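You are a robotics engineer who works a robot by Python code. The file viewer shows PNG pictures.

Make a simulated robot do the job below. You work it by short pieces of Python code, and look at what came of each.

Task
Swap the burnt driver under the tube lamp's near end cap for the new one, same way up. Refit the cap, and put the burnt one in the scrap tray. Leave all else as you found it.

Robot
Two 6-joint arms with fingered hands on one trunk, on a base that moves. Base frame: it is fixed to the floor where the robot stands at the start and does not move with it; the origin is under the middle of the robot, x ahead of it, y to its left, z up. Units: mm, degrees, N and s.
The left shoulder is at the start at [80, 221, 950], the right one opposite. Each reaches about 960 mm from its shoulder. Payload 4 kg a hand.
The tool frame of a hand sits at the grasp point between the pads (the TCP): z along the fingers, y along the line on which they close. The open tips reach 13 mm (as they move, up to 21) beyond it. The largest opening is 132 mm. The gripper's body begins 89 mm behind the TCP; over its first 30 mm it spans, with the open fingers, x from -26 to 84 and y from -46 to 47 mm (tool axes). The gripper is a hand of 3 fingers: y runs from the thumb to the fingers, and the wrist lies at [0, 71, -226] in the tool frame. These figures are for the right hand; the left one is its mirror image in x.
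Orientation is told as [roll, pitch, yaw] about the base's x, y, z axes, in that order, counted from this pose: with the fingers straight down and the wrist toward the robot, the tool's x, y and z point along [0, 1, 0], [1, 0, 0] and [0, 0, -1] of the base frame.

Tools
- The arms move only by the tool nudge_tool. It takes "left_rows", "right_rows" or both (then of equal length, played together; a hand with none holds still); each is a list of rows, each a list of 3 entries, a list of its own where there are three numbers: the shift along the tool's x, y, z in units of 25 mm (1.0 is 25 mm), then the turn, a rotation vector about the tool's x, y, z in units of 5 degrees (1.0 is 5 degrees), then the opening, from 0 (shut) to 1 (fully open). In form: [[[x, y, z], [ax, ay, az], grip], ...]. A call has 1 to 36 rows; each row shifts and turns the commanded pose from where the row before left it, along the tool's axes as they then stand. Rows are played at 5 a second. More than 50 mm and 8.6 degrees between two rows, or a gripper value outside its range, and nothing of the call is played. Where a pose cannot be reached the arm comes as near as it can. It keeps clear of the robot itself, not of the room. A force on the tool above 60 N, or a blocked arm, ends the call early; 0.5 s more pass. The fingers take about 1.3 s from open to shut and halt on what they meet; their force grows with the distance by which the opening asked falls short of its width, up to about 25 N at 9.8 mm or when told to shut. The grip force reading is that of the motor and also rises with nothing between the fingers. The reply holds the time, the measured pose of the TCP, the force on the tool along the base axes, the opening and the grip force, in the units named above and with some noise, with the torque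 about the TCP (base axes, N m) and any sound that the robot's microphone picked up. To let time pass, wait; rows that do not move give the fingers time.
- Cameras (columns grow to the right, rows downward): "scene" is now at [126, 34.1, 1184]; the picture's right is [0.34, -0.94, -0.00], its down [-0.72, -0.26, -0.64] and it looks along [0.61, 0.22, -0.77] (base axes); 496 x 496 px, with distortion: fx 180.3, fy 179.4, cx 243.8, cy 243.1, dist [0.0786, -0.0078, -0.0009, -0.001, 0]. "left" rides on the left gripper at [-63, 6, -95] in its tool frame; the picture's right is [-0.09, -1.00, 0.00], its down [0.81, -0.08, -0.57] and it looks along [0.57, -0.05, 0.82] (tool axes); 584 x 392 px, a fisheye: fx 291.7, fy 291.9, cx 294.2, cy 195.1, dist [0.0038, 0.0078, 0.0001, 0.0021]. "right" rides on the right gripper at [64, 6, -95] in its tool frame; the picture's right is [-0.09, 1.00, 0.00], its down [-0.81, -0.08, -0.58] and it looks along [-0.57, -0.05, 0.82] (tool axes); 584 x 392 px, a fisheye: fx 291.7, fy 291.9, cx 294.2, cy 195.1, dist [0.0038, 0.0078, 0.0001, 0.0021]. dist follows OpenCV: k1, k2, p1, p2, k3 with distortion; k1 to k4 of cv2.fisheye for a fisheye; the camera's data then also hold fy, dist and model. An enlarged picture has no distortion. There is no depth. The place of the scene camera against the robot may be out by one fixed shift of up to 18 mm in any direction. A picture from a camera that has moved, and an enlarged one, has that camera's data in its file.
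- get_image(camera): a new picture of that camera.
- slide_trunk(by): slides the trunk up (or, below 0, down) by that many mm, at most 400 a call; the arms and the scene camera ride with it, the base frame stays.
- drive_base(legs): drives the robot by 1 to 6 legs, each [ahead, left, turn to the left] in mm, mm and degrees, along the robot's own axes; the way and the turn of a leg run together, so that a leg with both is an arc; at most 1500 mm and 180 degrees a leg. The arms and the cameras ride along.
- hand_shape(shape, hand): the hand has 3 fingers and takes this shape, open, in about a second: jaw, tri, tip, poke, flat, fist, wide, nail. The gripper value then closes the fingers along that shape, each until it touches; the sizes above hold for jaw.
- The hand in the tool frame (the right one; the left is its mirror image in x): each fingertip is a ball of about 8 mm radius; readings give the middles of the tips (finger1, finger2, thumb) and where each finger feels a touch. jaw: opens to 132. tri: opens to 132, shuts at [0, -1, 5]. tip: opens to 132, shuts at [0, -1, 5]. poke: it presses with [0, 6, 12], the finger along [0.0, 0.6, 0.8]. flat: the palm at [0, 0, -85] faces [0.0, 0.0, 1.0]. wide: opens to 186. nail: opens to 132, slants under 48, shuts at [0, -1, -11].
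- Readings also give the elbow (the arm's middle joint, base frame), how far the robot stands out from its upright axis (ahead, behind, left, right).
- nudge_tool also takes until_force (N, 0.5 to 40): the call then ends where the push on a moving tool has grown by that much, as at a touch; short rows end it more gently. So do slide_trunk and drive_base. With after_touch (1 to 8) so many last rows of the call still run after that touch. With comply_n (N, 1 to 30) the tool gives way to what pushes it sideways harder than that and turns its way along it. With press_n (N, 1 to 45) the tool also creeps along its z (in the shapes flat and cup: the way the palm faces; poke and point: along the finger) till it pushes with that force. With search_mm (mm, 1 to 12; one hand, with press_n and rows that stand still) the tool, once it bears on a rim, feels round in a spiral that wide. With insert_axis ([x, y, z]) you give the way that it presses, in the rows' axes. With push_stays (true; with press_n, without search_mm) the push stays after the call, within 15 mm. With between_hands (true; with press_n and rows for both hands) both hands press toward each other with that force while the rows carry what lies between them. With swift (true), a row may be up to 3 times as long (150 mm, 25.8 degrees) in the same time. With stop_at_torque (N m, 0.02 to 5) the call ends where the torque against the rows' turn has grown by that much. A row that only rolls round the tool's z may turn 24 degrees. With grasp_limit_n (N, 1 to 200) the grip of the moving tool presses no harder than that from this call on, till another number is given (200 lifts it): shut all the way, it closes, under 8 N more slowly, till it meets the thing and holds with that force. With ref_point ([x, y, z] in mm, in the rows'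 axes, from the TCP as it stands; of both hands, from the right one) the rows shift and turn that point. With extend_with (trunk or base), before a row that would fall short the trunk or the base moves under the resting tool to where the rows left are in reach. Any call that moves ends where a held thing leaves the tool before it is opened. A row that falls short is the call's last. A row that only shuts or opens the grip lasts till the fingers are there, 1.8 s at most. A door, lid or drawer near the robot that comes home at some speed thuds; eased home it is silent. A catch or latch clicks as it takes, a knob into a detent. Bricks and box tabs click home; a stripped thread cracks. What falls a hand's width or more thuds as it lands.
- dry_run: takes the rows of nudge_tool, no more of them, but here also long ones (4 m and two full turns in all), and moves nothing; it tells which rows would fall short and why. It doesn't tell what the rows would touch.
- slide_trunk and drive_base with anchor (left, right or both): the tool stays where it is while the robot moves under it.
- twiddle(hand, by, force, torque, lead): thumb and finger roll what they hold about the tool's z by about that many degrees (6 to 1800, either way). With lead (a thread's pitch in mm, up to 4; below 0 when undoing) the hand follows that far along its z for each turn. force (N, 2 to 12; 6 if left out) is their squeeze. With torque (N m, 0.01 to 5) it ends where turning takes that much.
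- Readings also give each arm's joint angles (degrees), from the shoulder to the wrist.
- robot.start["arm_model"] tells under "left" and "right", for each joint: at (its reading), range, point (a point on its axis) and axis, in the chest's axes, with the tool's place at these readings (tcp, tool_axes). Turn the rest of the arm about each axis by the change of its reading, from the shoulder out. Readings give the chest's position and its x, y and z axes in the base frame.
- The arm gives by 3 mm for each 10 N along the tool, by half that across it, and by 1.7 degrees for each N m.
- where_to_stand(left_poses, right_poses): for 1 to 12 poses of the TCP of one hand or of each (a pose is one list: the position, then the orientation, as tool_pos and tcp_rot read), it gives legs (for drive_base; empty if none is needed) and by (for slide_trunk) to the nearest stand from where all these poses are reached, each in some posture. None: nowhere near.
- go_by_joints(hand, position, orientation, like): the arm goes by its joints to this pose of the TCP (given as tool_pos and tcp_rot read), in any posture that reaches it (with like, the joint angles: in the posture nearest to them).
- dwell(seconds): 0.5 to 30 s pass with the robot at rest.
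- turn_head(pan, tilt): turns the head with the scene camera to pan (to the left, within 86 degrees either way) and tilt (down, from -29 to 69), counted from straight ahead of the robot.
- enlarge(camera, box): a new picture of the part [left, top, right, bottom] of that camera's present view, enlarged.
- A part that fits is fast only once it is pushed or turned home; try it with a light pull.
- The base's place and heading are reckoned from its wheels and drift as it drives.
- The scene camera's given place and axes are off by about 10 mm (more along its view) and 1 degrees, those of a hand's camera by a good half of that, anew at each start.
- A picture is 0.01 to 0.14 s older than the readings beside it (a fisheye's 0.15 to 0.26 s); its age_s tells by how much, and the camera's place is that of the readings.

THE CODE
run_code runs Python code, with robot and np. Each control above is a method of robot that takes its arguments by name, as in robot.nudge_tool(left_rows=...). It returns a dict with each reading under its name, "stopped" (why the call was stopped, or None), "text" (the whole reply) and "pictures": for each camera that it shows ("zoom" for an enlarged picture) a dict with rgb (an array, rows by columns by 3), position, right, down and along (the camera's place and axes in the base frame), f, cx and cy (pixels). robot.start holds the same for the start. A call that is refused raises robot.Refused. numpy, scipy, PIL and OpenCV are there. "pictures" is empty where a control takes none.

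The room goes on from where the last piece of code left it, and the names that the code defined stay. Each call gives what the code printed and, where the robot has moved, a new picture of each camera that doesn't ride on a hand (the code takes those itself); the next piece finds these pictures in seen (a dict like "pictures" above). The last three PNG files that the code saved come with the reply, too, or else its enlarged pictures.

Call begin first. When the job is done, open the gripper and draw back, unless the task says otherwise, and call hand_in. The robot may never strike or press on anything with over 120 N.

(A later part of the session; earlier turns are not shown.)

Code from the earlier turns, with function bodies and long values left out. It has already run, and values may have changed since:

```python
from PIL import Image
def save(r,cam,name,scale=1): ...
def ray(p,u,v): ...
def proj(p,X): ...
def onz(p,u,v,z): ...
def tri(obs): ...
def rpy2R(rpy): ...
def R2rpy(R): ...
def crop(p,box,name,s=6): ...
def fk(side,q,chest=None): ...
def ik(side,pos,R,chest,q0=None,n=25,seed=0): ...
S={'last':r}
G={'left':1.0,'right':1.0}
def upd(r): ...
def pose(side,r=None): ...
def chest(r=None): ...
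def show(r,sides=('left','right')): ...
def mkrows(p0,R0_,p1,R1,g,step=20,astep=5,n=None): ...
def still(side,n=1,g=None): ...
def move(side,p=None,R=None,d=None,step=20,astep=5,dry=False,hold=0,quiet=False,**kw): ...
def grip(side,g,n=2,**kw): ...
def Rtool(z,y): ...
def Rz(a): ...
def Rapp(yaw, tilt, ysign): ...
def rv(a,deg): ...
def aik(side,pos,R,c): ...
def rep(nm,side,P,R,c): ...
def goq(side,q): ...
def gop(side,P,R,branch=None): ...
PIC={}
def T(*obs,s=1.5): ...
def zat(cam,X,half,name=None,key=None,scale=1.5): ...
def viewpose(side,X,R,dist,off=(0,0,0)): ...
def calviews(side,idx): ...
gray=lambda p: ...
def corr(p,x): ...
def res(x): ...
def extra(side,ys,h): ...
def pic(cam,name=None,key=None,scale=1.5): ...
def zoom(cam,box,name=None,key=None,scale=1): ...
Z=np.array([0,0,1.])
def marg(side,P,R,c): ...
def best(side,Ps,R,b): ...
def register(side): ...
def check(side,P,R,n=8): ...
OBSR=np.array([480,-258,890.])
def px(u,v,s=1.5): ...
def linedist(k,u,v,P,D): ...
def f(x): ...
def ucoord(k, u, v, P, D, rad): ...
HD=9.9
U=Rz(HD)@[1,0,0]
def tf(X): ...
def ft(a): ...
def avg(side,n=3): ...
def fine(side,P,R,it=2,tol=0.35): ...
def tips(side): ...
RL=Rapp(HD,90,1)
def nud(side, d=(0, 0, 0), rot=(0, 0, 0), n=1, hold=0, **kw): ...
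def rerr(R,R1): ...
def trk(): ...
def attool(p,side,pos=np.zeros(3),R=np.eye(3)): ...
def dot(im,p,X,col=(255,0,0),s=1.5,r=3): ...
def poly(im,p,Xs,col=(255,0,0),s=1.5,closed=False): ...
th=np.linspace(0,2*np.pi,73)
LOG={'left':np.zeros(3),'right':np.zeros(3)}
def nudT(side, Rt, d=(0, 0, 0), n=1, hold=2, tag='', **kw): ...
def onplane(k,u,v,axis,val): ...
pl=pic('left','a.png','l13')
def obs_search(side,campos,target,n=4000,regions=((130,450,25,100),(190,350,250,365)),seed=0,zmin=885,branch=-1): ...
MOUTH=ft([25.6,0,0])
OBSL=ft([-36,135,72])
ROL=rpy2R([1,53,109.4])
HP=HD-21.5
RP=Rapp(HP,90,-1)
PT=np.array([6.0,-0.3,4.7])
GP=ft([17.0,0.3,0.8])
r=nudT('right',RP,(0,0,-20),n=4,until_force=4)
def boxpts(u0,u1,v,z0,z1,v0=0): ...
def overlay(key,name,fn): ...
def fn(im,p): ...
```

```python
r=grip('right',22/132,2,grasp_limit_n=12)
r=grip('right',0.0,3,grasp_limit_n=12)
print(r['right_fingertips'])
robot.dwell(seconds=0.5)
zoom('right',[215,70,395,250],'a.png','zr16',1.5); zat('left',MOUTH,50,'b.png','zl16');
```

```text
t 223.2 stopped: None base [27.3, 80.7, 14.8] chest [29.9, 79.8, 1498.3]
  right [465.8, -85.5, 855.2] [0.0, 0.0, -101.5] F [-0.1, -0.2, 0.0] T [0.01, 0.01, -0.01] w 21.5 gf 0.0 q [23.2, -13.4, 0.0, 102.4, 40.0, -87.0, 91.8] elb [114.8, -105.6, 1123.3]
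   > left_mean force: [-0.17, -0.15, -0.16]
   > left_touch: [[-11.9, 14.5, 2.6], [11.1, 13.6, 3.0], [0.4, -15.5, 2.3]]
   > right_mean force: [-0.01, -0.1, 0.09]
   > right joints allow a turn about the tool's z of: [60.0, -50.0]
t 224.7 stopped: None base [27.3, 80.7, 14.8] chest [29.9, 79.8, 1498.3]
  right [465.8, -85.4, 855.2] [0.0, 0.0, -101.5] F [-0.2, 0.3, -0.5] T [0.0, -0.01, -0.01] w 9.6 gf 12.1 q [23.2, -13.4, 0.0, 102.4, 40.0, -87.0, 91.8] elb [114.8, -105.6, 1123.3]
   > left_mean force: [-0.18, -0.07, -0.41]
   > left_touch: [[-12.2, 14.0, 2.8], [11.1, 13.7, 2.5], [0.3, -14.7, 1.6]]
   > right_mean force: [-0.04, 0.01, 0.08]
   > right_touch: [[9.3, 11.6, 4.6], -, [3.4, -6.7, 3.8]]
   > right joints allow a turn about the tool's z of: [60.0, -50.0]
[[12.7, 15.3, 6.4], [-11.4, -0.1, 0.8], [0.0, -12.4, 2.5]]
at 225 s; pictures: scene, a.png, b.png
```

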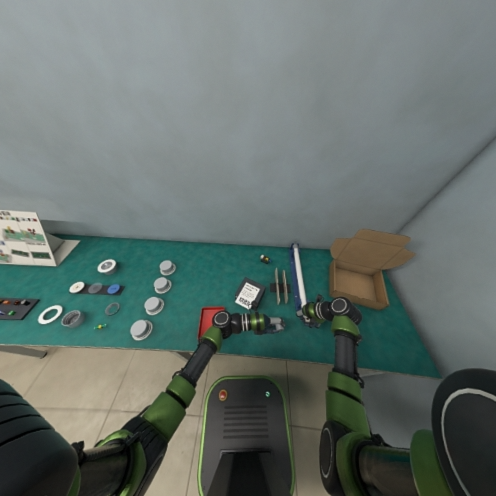

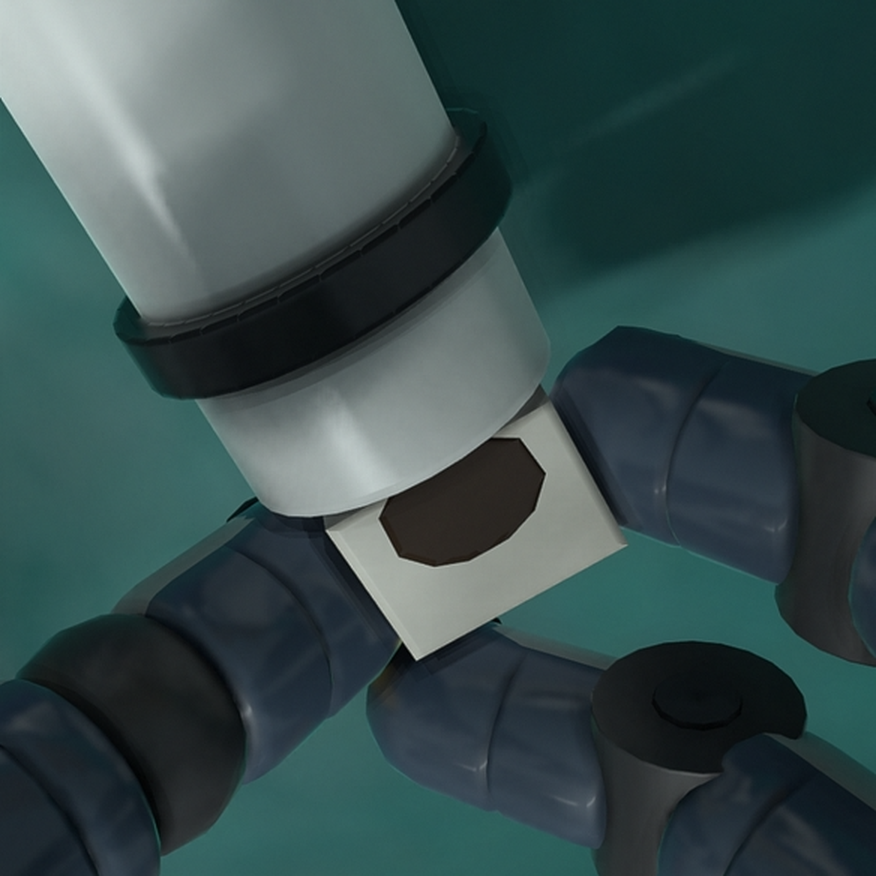

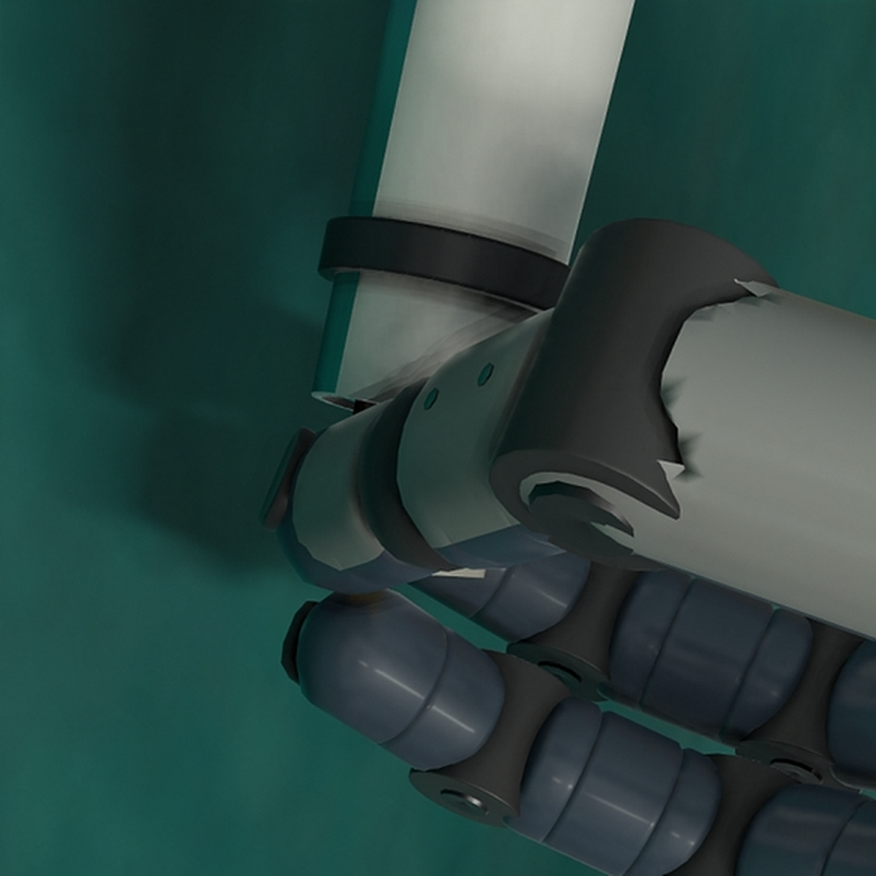

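```python
LOG['right'][:]=0
for i in range(4):
    r=nudT('right',RP,(-3,0,0),n=2,hold=3)
    if np.linalg.norm(r['right_mean force'])>6: break
r=nudT('right',RP,(-14,0,0),n=5,hold=3,until_force=5)
print(r['right_fingertips'],r.get('right_touch'))
robot.dwell(seconds=0.5)
zoom('right',[170,20,400,250],'a.png','zr17',1.5); zat('left',MOUTH-U*12,50,'b.png','zl17');
```

```text
cum [-3.  0.  0.] pos [9.79 3.16 6.5 ] F [0.29 0.12 0.85] T [-0.01  0.   -0.01] w 9.5  
 cum [-6.  0.  0.] pos [6.02 3.11 4.6 ] F [0.17 0.06 0.48] T [-0.05 -0.   -0.05] w 9.0  
 cum [-9.  0.  0.] pos [3.31 3.28 4.6 ] F [-0.17 -0.05  0.18] T [ 0.01  0.01 -0.06] w 9.0  
 cum [-12.   0.   0.] pos [-0.77  1.96  6.4 ] F [ 0.4  -0.4   0.11] T [-0.01 -0.01  0.  ] w 9.0  
 cum [-26.   0.   0.] pos [-14.41   2.92   5.2 ] F [-0.06 -0.21 -0.07] T [-0.02  0.02  0.02] w 8.3  
[[12.7, 15.3, 6.4], [-12.1, -1.4, 1.0], [0.5, -12.8, 3.7]] [[8.3, 11.1, 5.0], None, [2.9, -7.8, 3.7]]
at 232 s; pictures: scene, a.png, b.png
```

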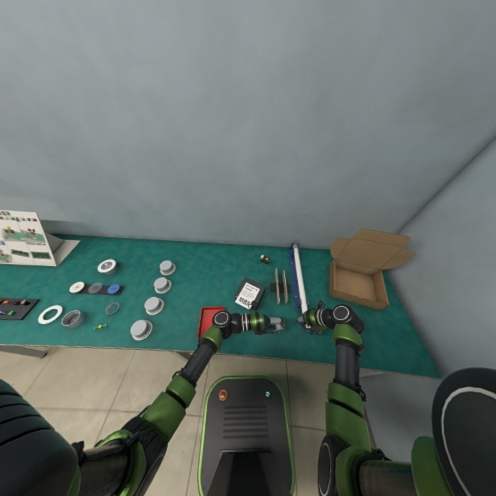

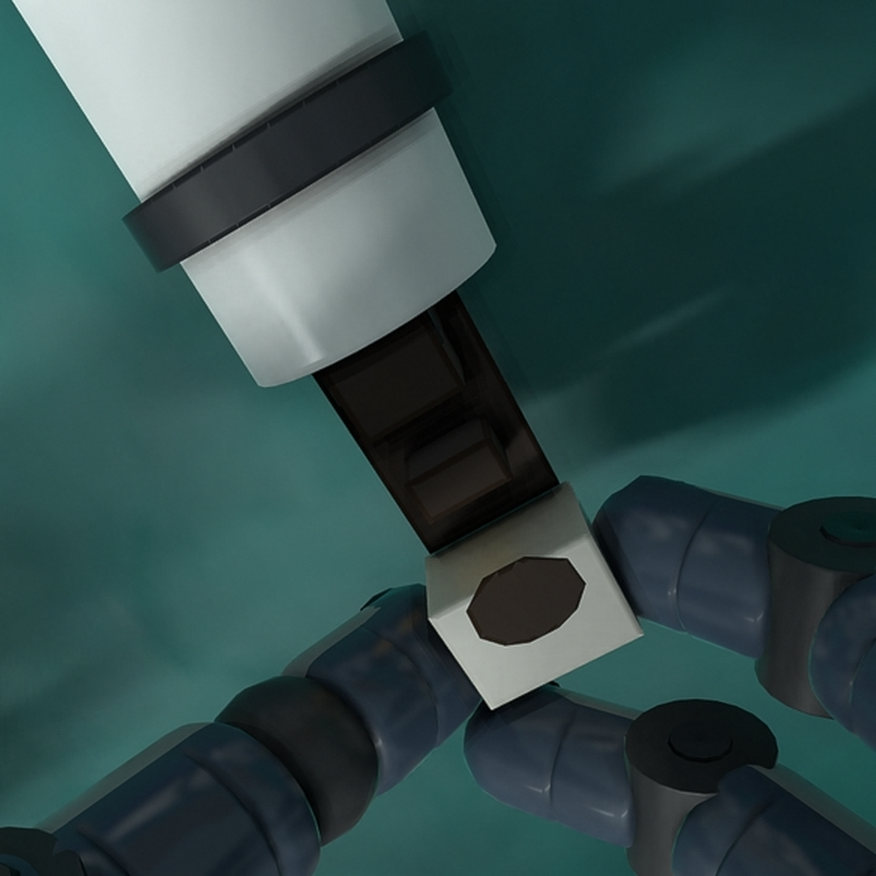

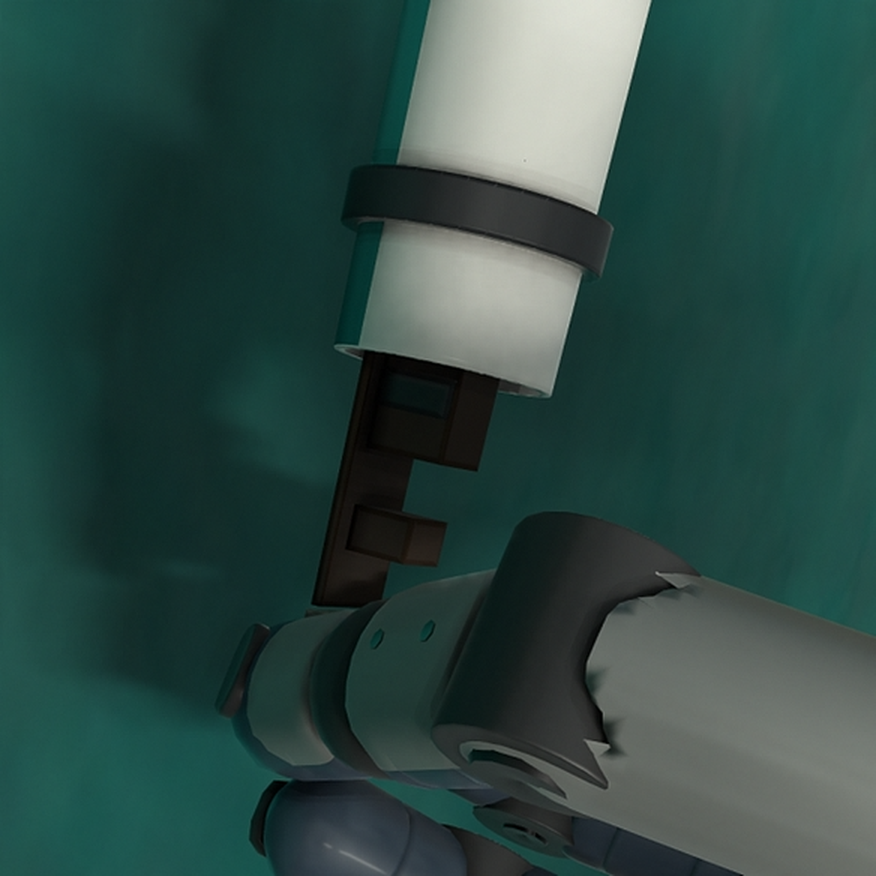

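```python
move('right',d=-U*42,dry=True)
r=nudT('right',RP,(-20,0,0),n=6,hold=2,until_force=5)
r=nudT('right',RP,(-20,0,0),n=8,hold=3,until_force=5)
print(r['right_fingertips'],r.get('right_touch'))
robot.dwell(seconds=1)
zoom('right',[130,0,400,270],'a.png','zr18',1.5); zat('left',MOUTH-U*35,65,'b.png','zl18');
```

```text
every row is in reach
right fingertips at the last pose, as now bent (base frame): [[408.0, -114.0, 848.0], [388.0, -93.0, 853.0], [402.0, -83.0, 852.0]]
 cum [-46.   0.   0.] pos [-33.56   3.12   6.3 ] F [0.12 0.22 0.11] T [-0.02 -0.04 -0.02] w 8.3  
 cum [-66.   0.   0.] pos [-53.46   2.53   4.9 ] F [ 0.07 -0.44 -0.3 ] T [ 0.01 -0.    0.01] w 8.2  
[[12.7, 15.3, 6.4], [-12.1, -1.4, 1.0], [0.5, -12.8, 3.7]] [[8.9, 11.0, 4.8], None, [3.0, -8.0, 4.2]]
at 237 s; pictures: scene, a.png, b.png
```

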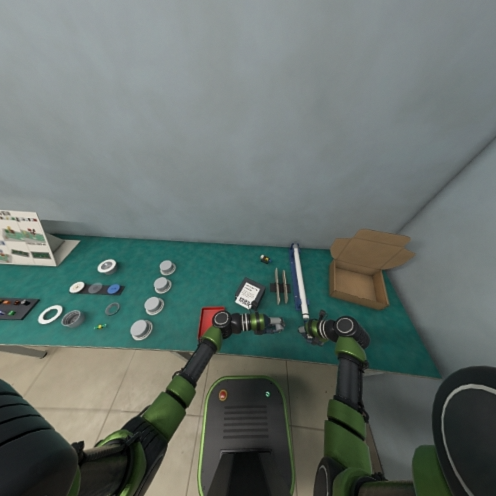

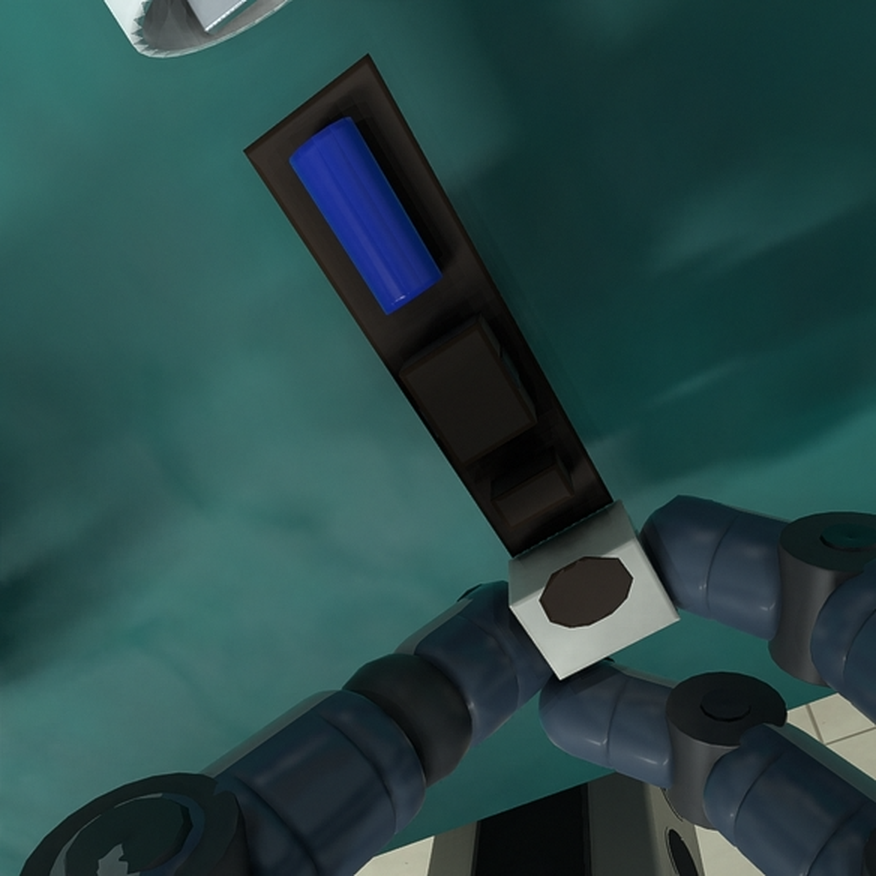

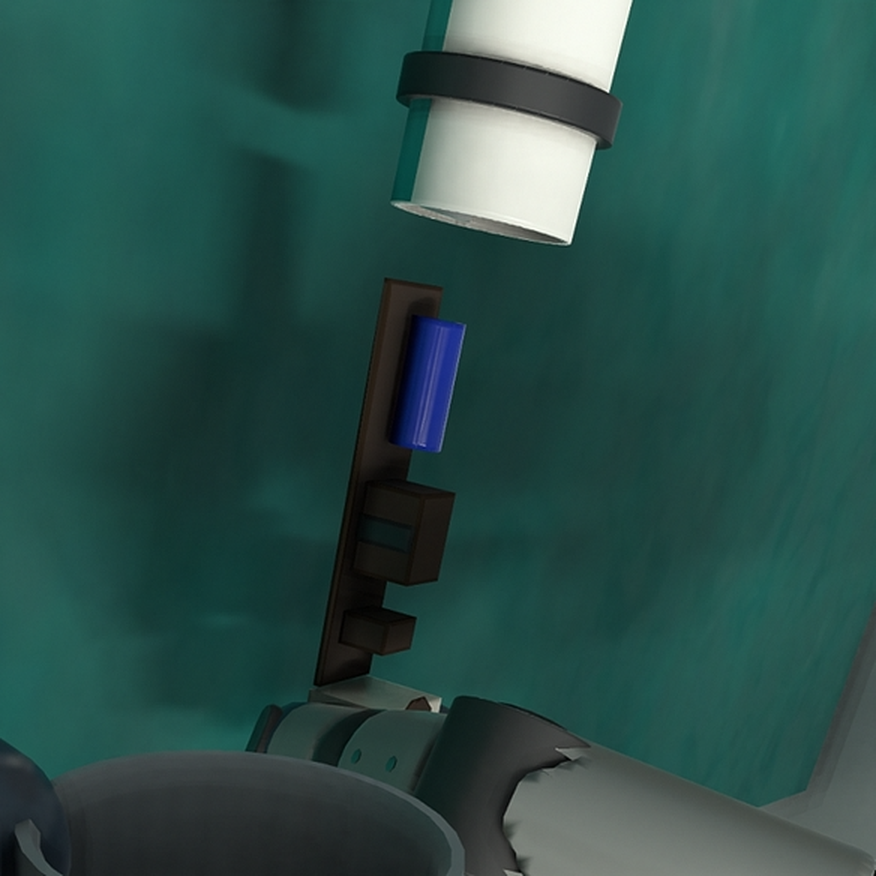

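```python
for n,a,b in [('tip L',(244,151),(389,279)),('tip R',(369,55),(442,287)),('root L',(512,556),(319,685))]:
    X,e=T(('zr18',*a),('zl18',*b)); print(n,tf(X),e)
r=nudT('right',RP,(0,0,50),n=5,hold=2)
robot.dwell(seconds=0.5)
pic('right','a.png','r19'); zat('right',MOUTH,35,'b.png','zr19')
for h in (-30,-12,10,30,60,90):
    R=Rapp(h,90,-1)
    for P in ([365,300,830],[365,300,930]): rep(h,'right',P,R,chest())
```

```text
tip L [17.36 10.55 -5.83] [0.12, 0.12]
tip R [18.18 -6.26 -6.91] [0.23, 0.23]
root L [-39.22   7.61  -5.08] [0.15, 0.15]
 cum [-66.   0.  50.] pos [-53.91   4.03  56.4 ] F [ 0.12  0.43 -0.15] T [-0.01 -0.02  0.03] w 8.2  
   -30 [([-50, 2, 0, 82, 176, 45, 6], -12), ([-50, 2, 0, 82, -4, -45, -174], -2)] elb [ 185.  -66. 1125.]
   -30 [([-50, 1, 0, 100, 177, 62, 5], -13), ([-50, 1, 0, 100, -3, -62, -175], -3)] elb [ 182.  -71. 1125.]
   -12 [([-46, 3, 0, 82, -165, 47, -23], -1), ([-46, 3, 0, 82, 15, -47, 157], 15)] elb [ 189.  -65. 1126.]
   -12 [([-46, 2, 0, 100, -168, 63, -18], -4), ([-46, 2, 0, 100, 12, -63, 162], 10)] elb [ 186.  -70. 1125.]
   10 [([-43, 5, 0, 79, -149, 56, -53], 15), ([-43, 5, 0, 79, 31, -56, 127], 45)] elb [ 199.  -55. 1128.]
   10 [([-43, 4, 0, 97, -153, 71, -44], 11), ([-43, 4, 0, 97, 27, -71, 136], 36)] elb [ 195.  -60. 1127.]
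   30 [([-41, 8, 0, 75, -142, 68, -74], 22), ([-41, 8, 0, 75, 38, -68, 106], 47)] elb [ 212.  -39. 1133.]
   30 [([-41, 7, 0, 94, -144, 82, -63], 20), ([-41, 7, 0, 94, 36, -82, 117], 33)] elb [ 208.  -45. 1131.]
   60 [([-40, 14, 0, 67, -140, 87, -99], 24), ([-40, 14, 0, 67, 40, -87, 81], 28)] elb [ 236.   -8. 1145.]
   60 [([-40, 12, 0, 86, -139, 100, -88], 15), ([-40, 12, 0, 86, 41, -100, 92], 15)] elb [ 229.  -17. 1141.]
   90 [([-42, 21, 0, 57, -147, 101, -124], 14), ([-42, 21, 0, 57, 33, -101, 56], 14)] elb [ 255.   27. 1162.]
   90 [([-42, 18, 0, 79, -143, 116, -113], -1), ([-42, 18, 0, 79, 37, -116, 67], -1)] elb [ 246.   13. 1154.]
at 239 s; pictures: scene, a.png, b.png
```

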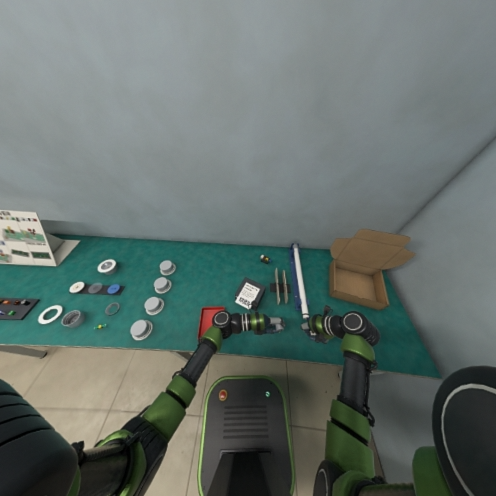

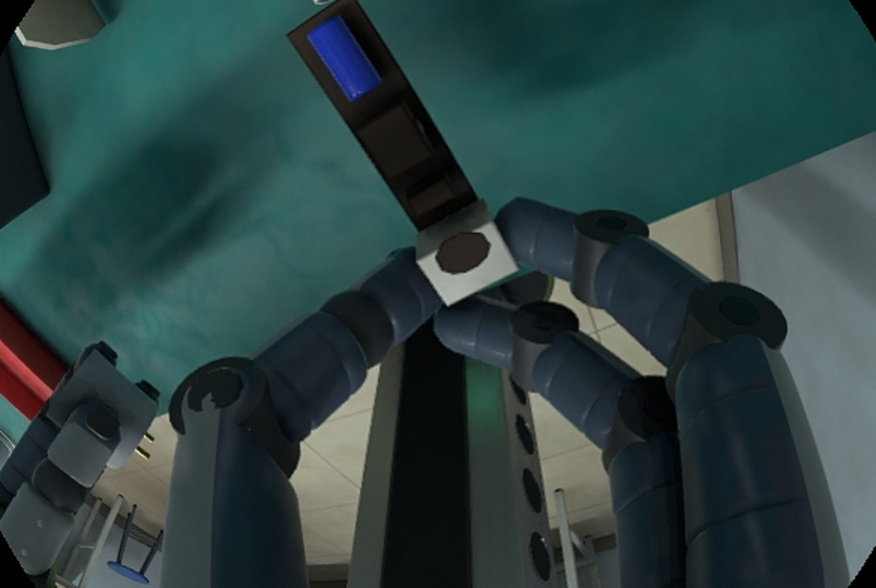

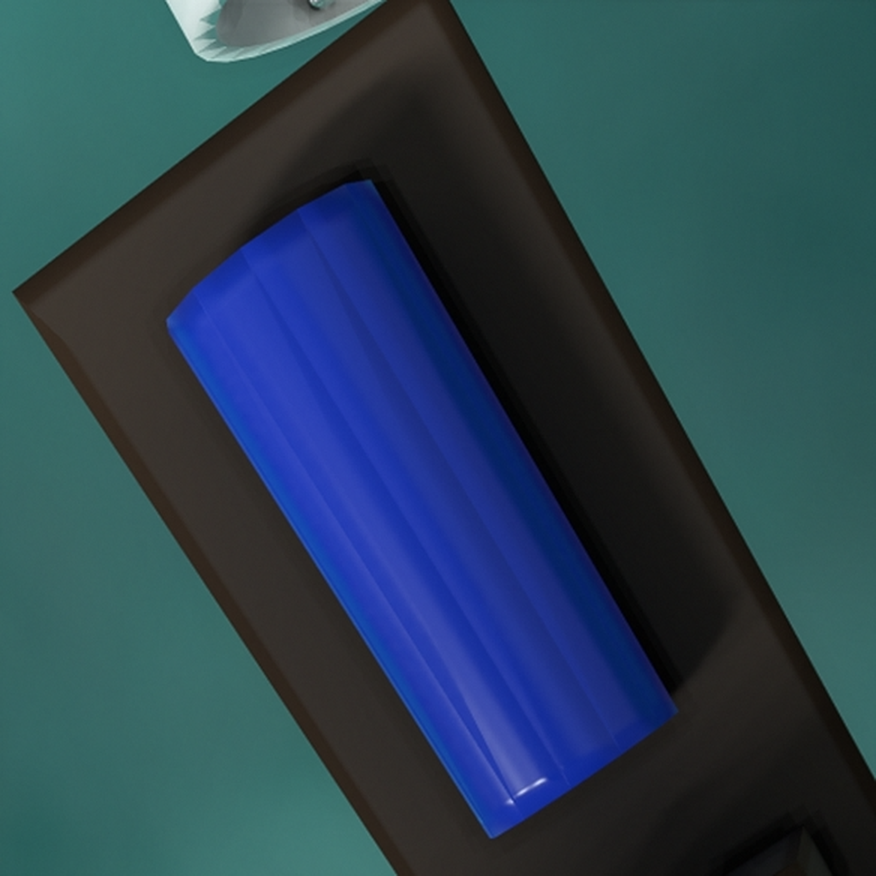

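```python
PARKL=np.array([400,590,1080.]); RPK=Rapp(45,60,1)
check('left',pose('left')[0]+[0,60,100],ROL)
r=move('left',d=[0,60,100],step=20,quiet=True)
check('left',PARKL,RPK)
r=move('left',p=PARKL,R=RPK,step=25,astep=4)
TR=np.array([[419.8,401.3],[449.2,294.0],[309.2,254.0],[281.5,363.3]]); TC=TR.mean(0); print(TC)
# driver axis lies 24.5 deg left of the hand's heading; lay it along the tray (15.7 deg) or a little across
HT=8; RT_=Rapp(HT,90,-1); dax=Rz(HT+24.5)@[1,0,0]
PTRAY=np.r_[TC,0]-dax*30-RT_@PT; PTRAY[2]=950
r=move('right',d=[0,0,50],quiet=True)
check('right',PTRAY,RT_)
r=move('right',p=PTRAY,R=RT_,step=20,astep=4,hold=2)
robot.dwell(seconds=0.5)
pic('right','a.png','r20');
```

```text
margins [55, 54, 52, 51, 48, 45, 42, 40] [-16. -16.   0. 107.  93. -70.  91.]
margins [40, 31, 25, 21, 19, 19, 19, 21] [ 33.  -2.   0. 125.  42. -94.  90.]
t 245.7 stopped: None base [27.3, 80.7, 14.8] chest [29.7, 80.8, 1498.5]
  left [398.2, 591.4, 1078.8] [-29.9, 0.0, 134.7] F [-1.1, 0.5, 0.2] T [-0.03, 0.01, 0.01] w 26.0 gf 22.3 q [33.5, -2.2, 0.0, 125.0, 41.9, -94.2, 89.6] elb [65.7, 329.8, 1121.3]
   > left_touch: [[-12.5, 13.5, 3.6], [12.4, 13.2, 2.6], [0.0, -14.8, 1.9]]
   > right_touch: [[8.7, 11.0, 4.8], -, [3.1, -6.9, 4.4]]
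   > left joints allow a turn about the tool's z of: [30.0, -70.0]
[364.93 328.15]
margins [9, 7, 8, 22, 26, 31, 30, 28] [-48.   3.   0. 102.  23. -72. 144.]
t 247.5 stopped: None base [27.3, 80.7, 14.8] chest [29.5, 80.8, 1498.5]
  right [399.4, -81.2, 953.9] [-0.2, 0.2, -101.1] F [0.6, 0.4, 0.0] T [0.0, 0.02, 0.03] w 8.3 gf 11.7 q [25.2, -23.5, 0.0, 126.6, 40.9, -99.5, 99.1] elb [51.6, -90.7, 1140.1]
   > left_touch: [[-12.1, 13.7, 3.4], [11.9, 14.2, 2.7], [-0.2, -14.8, 2.2]]
   > right_touch: [[8.9, 11.1, 4.7], -, [3.5, -7.2, 3.3]]
   > right hand out of reach, approached as far as the arm can: row 1 (row 1: the arm would meet the robot's body; short by 6.0 mm and 0.0 degrees)
   > right joints allow a turn about the tool's z of: [0.0, -20.0]
at 248 s; pictures: scene, a.png
```

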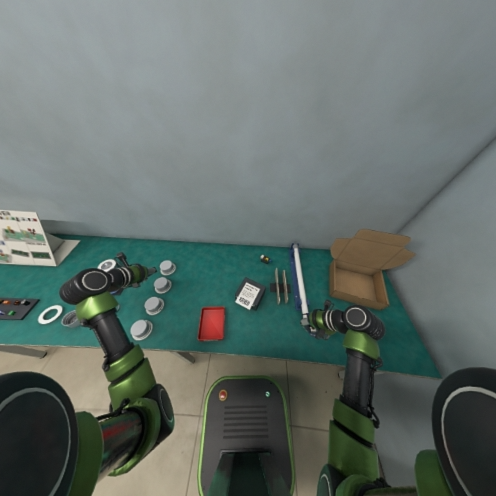

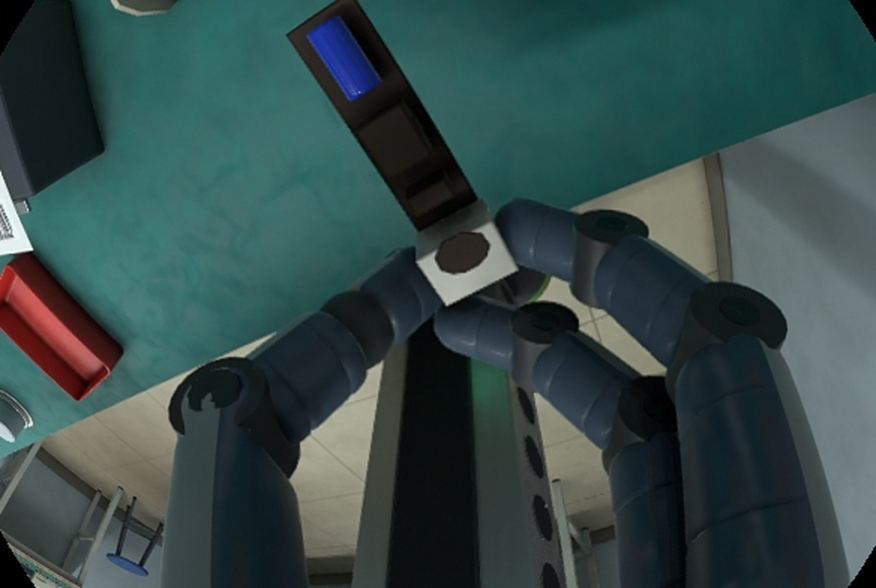

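```python
def mv(side,P,R,**kw):
    p0,R0_=pose(side); rows=mkrows(p0,R0_,P,R,G[side],kw.get('step',20),kw.get('astep',5))
    t=robot.dry_run(**{side+'_rows':rows})['text']
    if not t.startswith('every row is in reach'): print('NOT MOVED:',t); raise RuntimeError('unreachable')
    return move(side,p=P,R=R,**kw)
mv('right',[480,-50,960],RP,quiet=True)
mv('right',[450,150,960],Rapp(0,90,-1),quiet=True)
r=mv('right',PTRAY,RT_,hold=2)
robot.dwell(seconds=0.5)
pic('right','a.png','r20');
```

```text
t 255.3 stopped: None base [27.3, 80.7, 14.8] chest [29.8, 82.0, 1497.9]
  right [333.6, 310.9, 950.2] [-0.2, -0.3, -82.0] F [-0.6, 0.3, -0.5] T [-0.01, 0.0, 0.03] w 8.3 gf 12.5 q [-48.0, 2.9, 0.0, 102.2, 22.9, -72.3, 144.2] elb [185.5, -61.2, 1127.0]
   > left_mean force: [-0.31, 0.11, -0.09]
   > left_touch: [[-12.5, 14.0, 3.5], [11.7, 14.1, 2.7], [0.3, -15.3, 2.3]]
   > right_mean force: [0.15, 0.35, -0.29]
   > right_touch: [[9.6, 11.2, 4.7], -, [2.4, -7.4, 4.2]]
   > right joints allow a turn about the tool's z of: [20.0, -70.0]
at 256 s; pictures: scene, a.png
```

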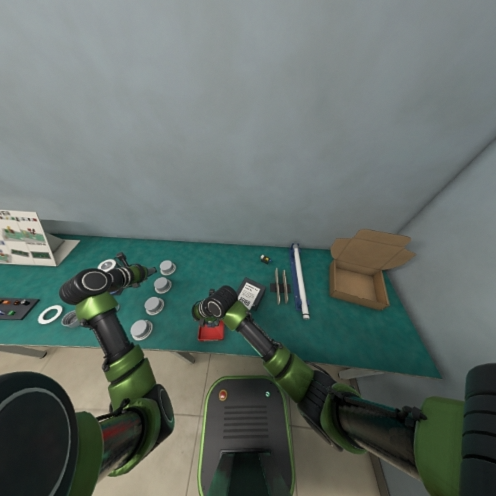

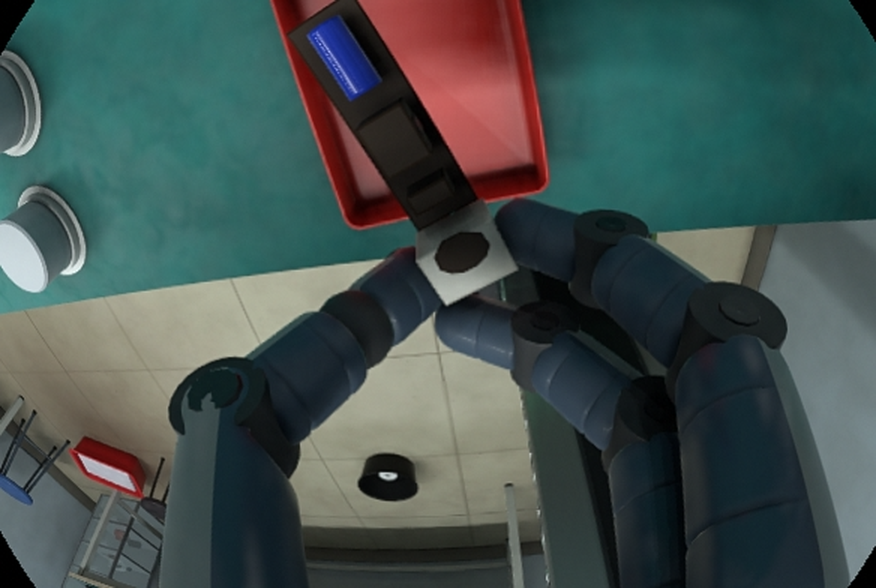

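```python
print(T(('r20',348,229),('l1',368,455))); print(T(('r20',550,191),('l1',513,452)))
pt=attool(PIC['r20'],'right')
# finger joints in the tool frame: joint hubs face +x at about x=12+10 (finger) and 0+11 (thumb)
def onx(p,u,v,x):
    o_,d=ray(p,*px(u,v)); return o_+d*(x-o_[0])/d[0]
print('finger joints',onx(pt,610,225,21),onx(pt,738,311,23),'thumb joint',onx(pt,215,388,12), 'thumb dip',onx(pt,358,325,5))
```

```text
(array([286.27, 363.8 , 834.1 ]), [0.94, 0.94])
(array([316.16, 261.75, 842.26]), [2.03, 2.03])
finger joints [ 21.    29.28 -12.83] [ 23.    39.36 -44.58] thumb joint [ 12.   -43.14 -42.23] thumb dip [  5.   -22.64 -18.34]
at 256 s; pictures: none, as the robot has not moved
```

```python
TR=np.array([onz(PIC['l1'],u/1.5,v/1.5,835) for u,v in [(361,267),(511,265),(513,452),(368,455)]]); print(TR)
nl,nr=onz(PIC['r20'],348/1.5,229/1.5,835),onz(PIC['r20'],550/1.5,191/1.5,835); print(nl,nr,np.linalg.norm(nl-nr))
ta=Rz(15.5)@[1,0,0]
P=(nl+nr)/2+ta*48; P[2]=880; print(P)
r=mv('right',P,RT_,quiet=True)
r=move('right',p=[P[0],P[1],824],R=RT_,step=6,until_force=2.5,hold=2)
robot.dwell(seconds=0.5)
pic('right','a.png','r21');
```

```text
[[419.57 400.03 835.  ]
 [448.02 296.   835.  ]
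 [312.42 257.27 835.  ]
 [285.58 363.14 835.  ]]
[287.53 363.83 835.  ] [314.53 261.32 835.  ] 106.00778828919559
[347.29 325.4  880.  ]
t 260.1 stopped: None base [27.3, 80.7, 14.8] chest [29.9, 82.1, 1497.9]
  right [349.0, 326.8, 823.7] [0.0, 0.1, -81.8] F [0.0, 0.5, 0.0] T [0.0, 0.02, 0.01] w 8.3 gf 11.7 q [-47.2, 6.5, 0.0, 76.4, 28.5, -52.2, 132.4] elb [197.5, -42.1, 1128.5]
   > left_mean force: [-0.13, -0.21, -0.2]
   > left_touch: [[-12.9, 13.4, 2.6], [11.9, 14.1, 3.6], [0.1, -14.7, 2.4]]
   > right_mean force: [-0.14, -0.13, -0.29]
   > right_touch: [[9.0, 10.5, 4.9], -, [2.8, -6.7, 4.5]]
   > right joints allow a turn about the tool's z of: [20.0, -320.0]
at 261 s; pictures: scene, a.png
```

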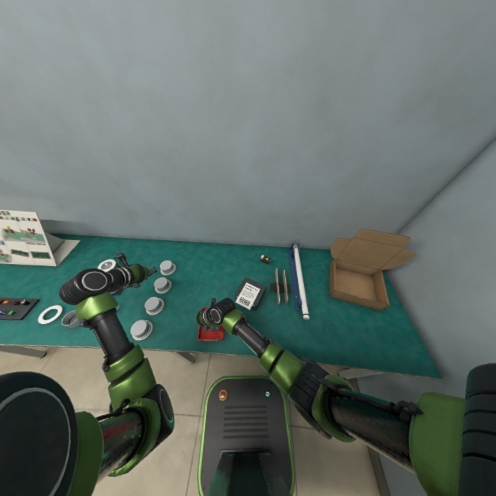

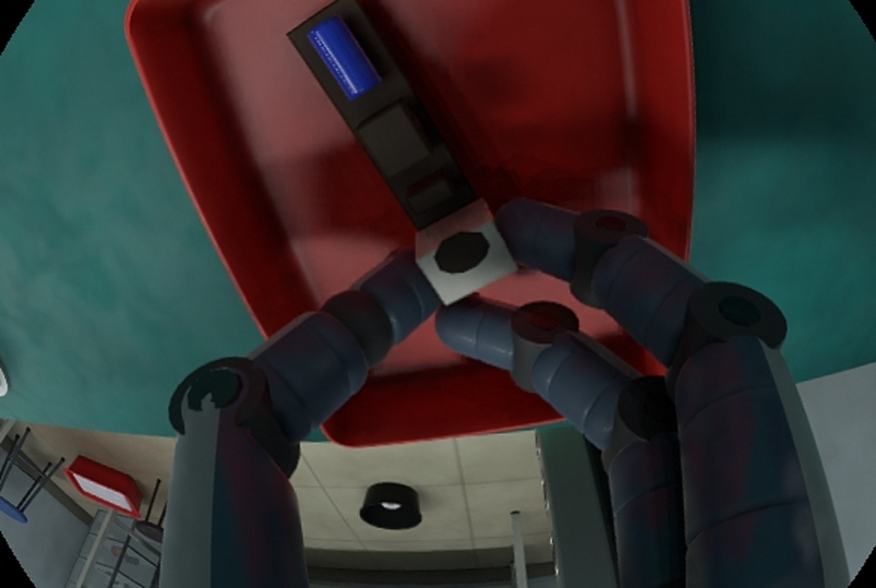

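```python
r=nudT('right',RT_,(0,0,-5),n=3,until_force=2)
r=grip('right',22/132,3)
robot.dwell(seconds=0.5)
r=nudT('right',RT_,(0,0,30),n=4,hold=0)
r=nudT('right',RT_,(30,0,90),n=5,hold=2)
robot.dwell(seconds=0.5)
pic('right','a.png','r22');
```

```text
cum [-66.   0.  45.] pos [-34.64 427.93 -29.2 ] F [ 0.39  0.08 -0.35] T [-0.06 -0.03 -0.01] w 8.3  
t 263.1 stopped: None base [27.3, 80.7, 14.8] chest [29.9, 82.1, 1497.9]
  right [347.1, 325.6, 819.3] [0.0, 0.1, -81.8] F [0.1, 0.6, 0.8] T [-0.01, 0.02, -0.03] w 21.6 gf 0.0 q [-47.3, 6.7, 0.0, 75.4, 28.8, -51.4, 132.0] elb [198.4, -44.7, 1131.5]
   > left_mean force: [0.11, -0.15, -0.24]
   > left_touch: [[-11.7, 14.4, 2.6], [12.4, 13.8, 2.7], [0.3, -15.8, 2.0]]
   > right_mean force: [0.29, -0.11, -0.14]
   > right joints allow a turn about the tool's z of: [20.0, -320.0]
 cum [-66.   0.  75.] pos [-34.51 428.11  -1.  ] F [0.6  0.51 0.6 ] T [-0.01 -0.04  0.  ] w 21.3  
 cum [-36.   0. 165.] pos [ -4.62 428.37  89.2 ] F [-0.26 -0.22  0.64] T [ 0.01 -0.   -0.01] w 21.3
at 267 s; pictures: scene, a.png
```

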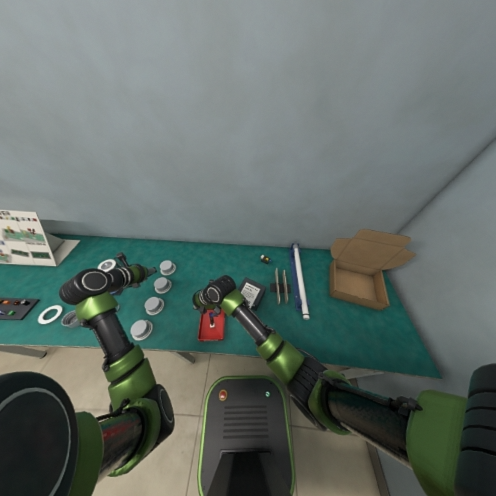

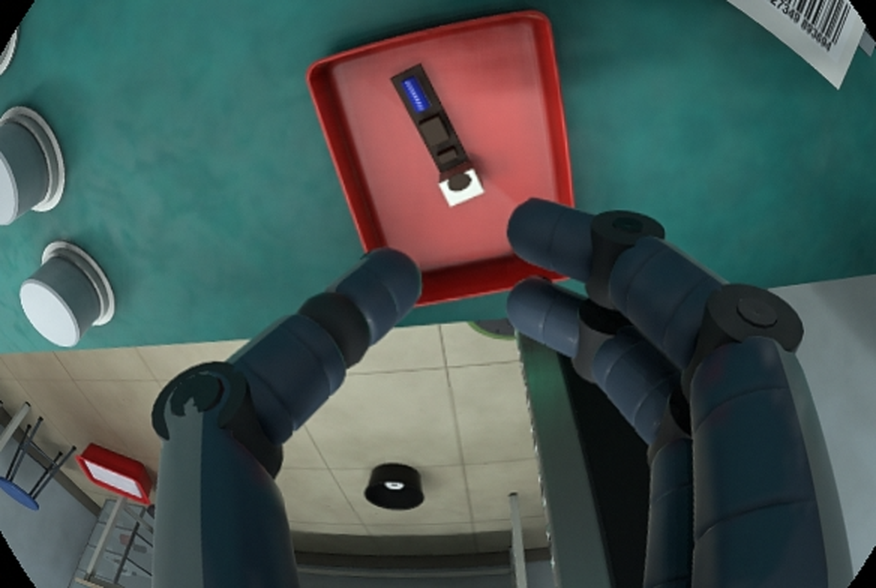

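```python
G['right']=0.5
mv('right',[470,120,980],Rapp(0,85,-1),quiet=True)
for cp in ([-120,60,100],[-120,-60,100],[-100,120,90]):
    out=obs_search('right',ft(cp),MOUTH,n=2500,regions=((130,450,25,100),(190,350,250,365)),zmin=860)
    print(cp)
    for m,P,R,q,uv,vm in out[:4]: print(round(m),tf(P),R2rpy(R),q.round(),uv,round(vm))
    PIC['out%d'%cp[1]]=out
```

```text
[-120, 60, 100]
3 [-58.31 -19.26  67.99] [-37.11 -16.74  42.39] [ -18.  -29.    0.  118.  -34. -110.    4.] (396, 61) -37
3 [-67.23 -24.49  65.52] [-35.54 -17.53  35.71] [ -16.  -29.    0.  118.  -31. -112.    8.] (417, 50) -35
3 [-51.   -15.68  75.  ] [-41.37 -15.18  48.55] [ -23.  -29.    0.  118.  -39. -110.    3.] (378, 55) -39
2 [-56.96 -19.45  71.22] [-38.95 -17.68  43.24] [ -20.  -30.    0.  118.  -35. -110.    5.] (389, 52) -38
[-120, -60, 100]
2 [-48.84  13.94  75.86] [  42.     76.55 -116.22] [  82.  -30.    0.   77.  110. -113.   42.] (411, 83) -42
1 [-56.52  13.96  59.83] [  32.68   67.5  -122.63] [  88.  -31.    0.   83.   98. -114.   43.] (363, 70) -53
0 [-55.32  23.    93.59] [ -20.77   83.74 -173.37] [  83.  -30.    0.   77.  115. -115.   57.] (442, 33) -45
0 [-66.74  17.97  53.11] [  22.73   62.9  -127.52] [  91.  -32.    0.   87.   91. -115.   47.] (335, 42) -65
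[-100, 120, 90]
7 [-5.57 73.57 83.69] [-52.06 -13.57  72.98] [ -42.  -25.    0.  111.  -49. -107.    4.] (194, 98) 26
6 [-3.29 78.22 93.9 ] [-57.74  -9.98  77.  ] [ -47.  -25.    0.  109.  -55. -109.    5.] (179, 67) 29
6 [-12.24  61.71  86.34] [-53.49 -19.83  65.68] [ -42.  -26.    0.  112.  -45. -108.   14.] (214, 92) 23
6 [  0.5   91.91 104.94] [-63.8   -7.63  85.47] [ -52.  -26.    0.  108.  -61. -106.    5.] (138, 41) 36
at 270 s; pictures: scene
```

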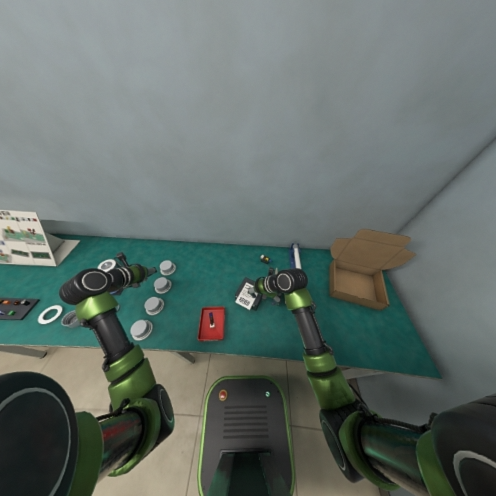

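```python
for cp in ([-120,60,100],[-130,20,80],[-100,120,90]):
    out=obs_search('left',ft(cp),MOUTH,n=2500,zmin=865)
    print(cp)
    for m,P,R,q,uv,vm in out[:4]: print(round(m),tf(P),R2rpy(R),q.round(),uv,round(vm))
    PIC['out%d'%cp[1]]=out
mv('right',OBSR+Z*90+U*20,Rapp(-50,90,-1),quiet=True,step=30);
```

```text
[-120, 60, 100]
42 [-13.    46.86  63.6 ] [  3.37 -69.46 -33.51] [-65.  -4.   0.  89. -12. -58.  23.] (351, 99) 35
42 [-14.98  49.95  57.36] [ 13.72 -60.85 -44.75] [-65.  -1.   0.  89. -13. -70.  19.] (321, 88) 39
41 [-12.56  39.85  68.39] [ 28.5  -60.62 -64.27] [-66.  -1.   0.  90. -19. -68.  13.] (347, 96) 28
40 [-8.86 47.55 79.  ] [ 20.56 -75.74 -49.16] [-67.  -5.   0.  89. -22. -53.  30.] (392, 92) 36
[-130, 20, 80]
33 [-21.12  28.38  48.03] [ 34.9  -51.4  -57.44] [-74.   8.   0.  78. -26. -81.  30.] (306, 100) 6
32 [-17.73  21.85  61.54] [ 44.61 -57.34 -67.84] [-75.   5.   0.  79. -32. -74.  33.] (350, 99) 5
32 [-17.94  23.35  60.51] [ 44.92 -53.63 -67.95] [-75.   7.   0.  78. -33. -78.  31.] (341, 94) 2
31 [-21.53  41.6   53.24] [ 38.4  -53.73 -52.94] [-76.   8.   0.  77. -29. -83.  40.] (307, 65) 19
[-100, 120, 90]
56 [ 3.85 74.37 81.04] [-66.02 -86.72  21.43] [-50. -10.   0.  86.  19. -29. -20.] (417, 97) 58
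56 [ 2.52 70.67 88.03] [  71.21  -85.98 -117.97] [-51. -10.   0.  87.  12. -29. -20.] (425, 93) 54
55 [-5.07 61.51 67.31] [ 32.74 -67.54 -87.75] [-52.  -7.   0.  91.   1. -52. -23.] (351, 99) 45
55 [-3.2  60.66 82.46] [  52.5   -71.95 -105.87] [-52.  -9.   0.  91.   1. -42. -23.] (392, 92) 43
at 274 s; pictures: scene
```

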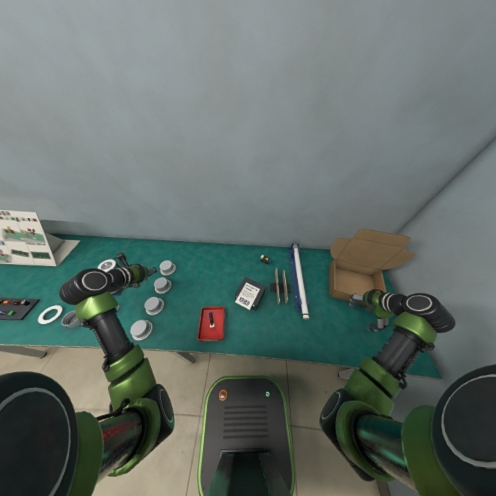

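```python
m,P,R,q,uv,vm=PIC['out60'][0]; PIN_L=(P.copy(),R.copy())
mv('left',[470,250,1020],Rapp(-5,50,1),quiet=True,step=30)
check('left',P+Z*20,R)
r=mv('left',P+Z*20,R,quiet=True)
r=mv('left',P,R,hold=2)
robot.dwell(seconds=0.5)
pic('left','a.png','l23'); zat('left',MOUTH+U*5,40,'b.png','zl23');
```

```text
margins [25, 26, 29, 32, 36, 41, 47, 42] [-65.  -5.   0.  94. -12. -62.  23.]
t 282.7 stopped: None base [27.3, 80.7, 14.8] chest [30.7, 79.0, 1498.3]
  left [435.3, -46.3, 912.4] [3.0, -69.6, -33.0] F [1.1, 1.0, -0.1] T [-0.01, -0.01, 0.0] w 26.1 gf 21.7 q [-65.2, -4.3, 0.0, 90.0, -12.5, -58.4, 23.7] elb [55.3, 307.6, 1121.1]
   > left_mean force: [0.03, -0.13, -0.28]
   > left_touch: [[-11.9, 14.2, 2.6], [12.7, 13.8, 2.6], [0.1, -15.9, 1.5]]
   > right_mean force: [0.04, 0.32, 0.07]
   > left joints allow a turn about the tool's z of: [190.0, -140.0]
at 283 s; pictures: scene, a.png, b.png
```

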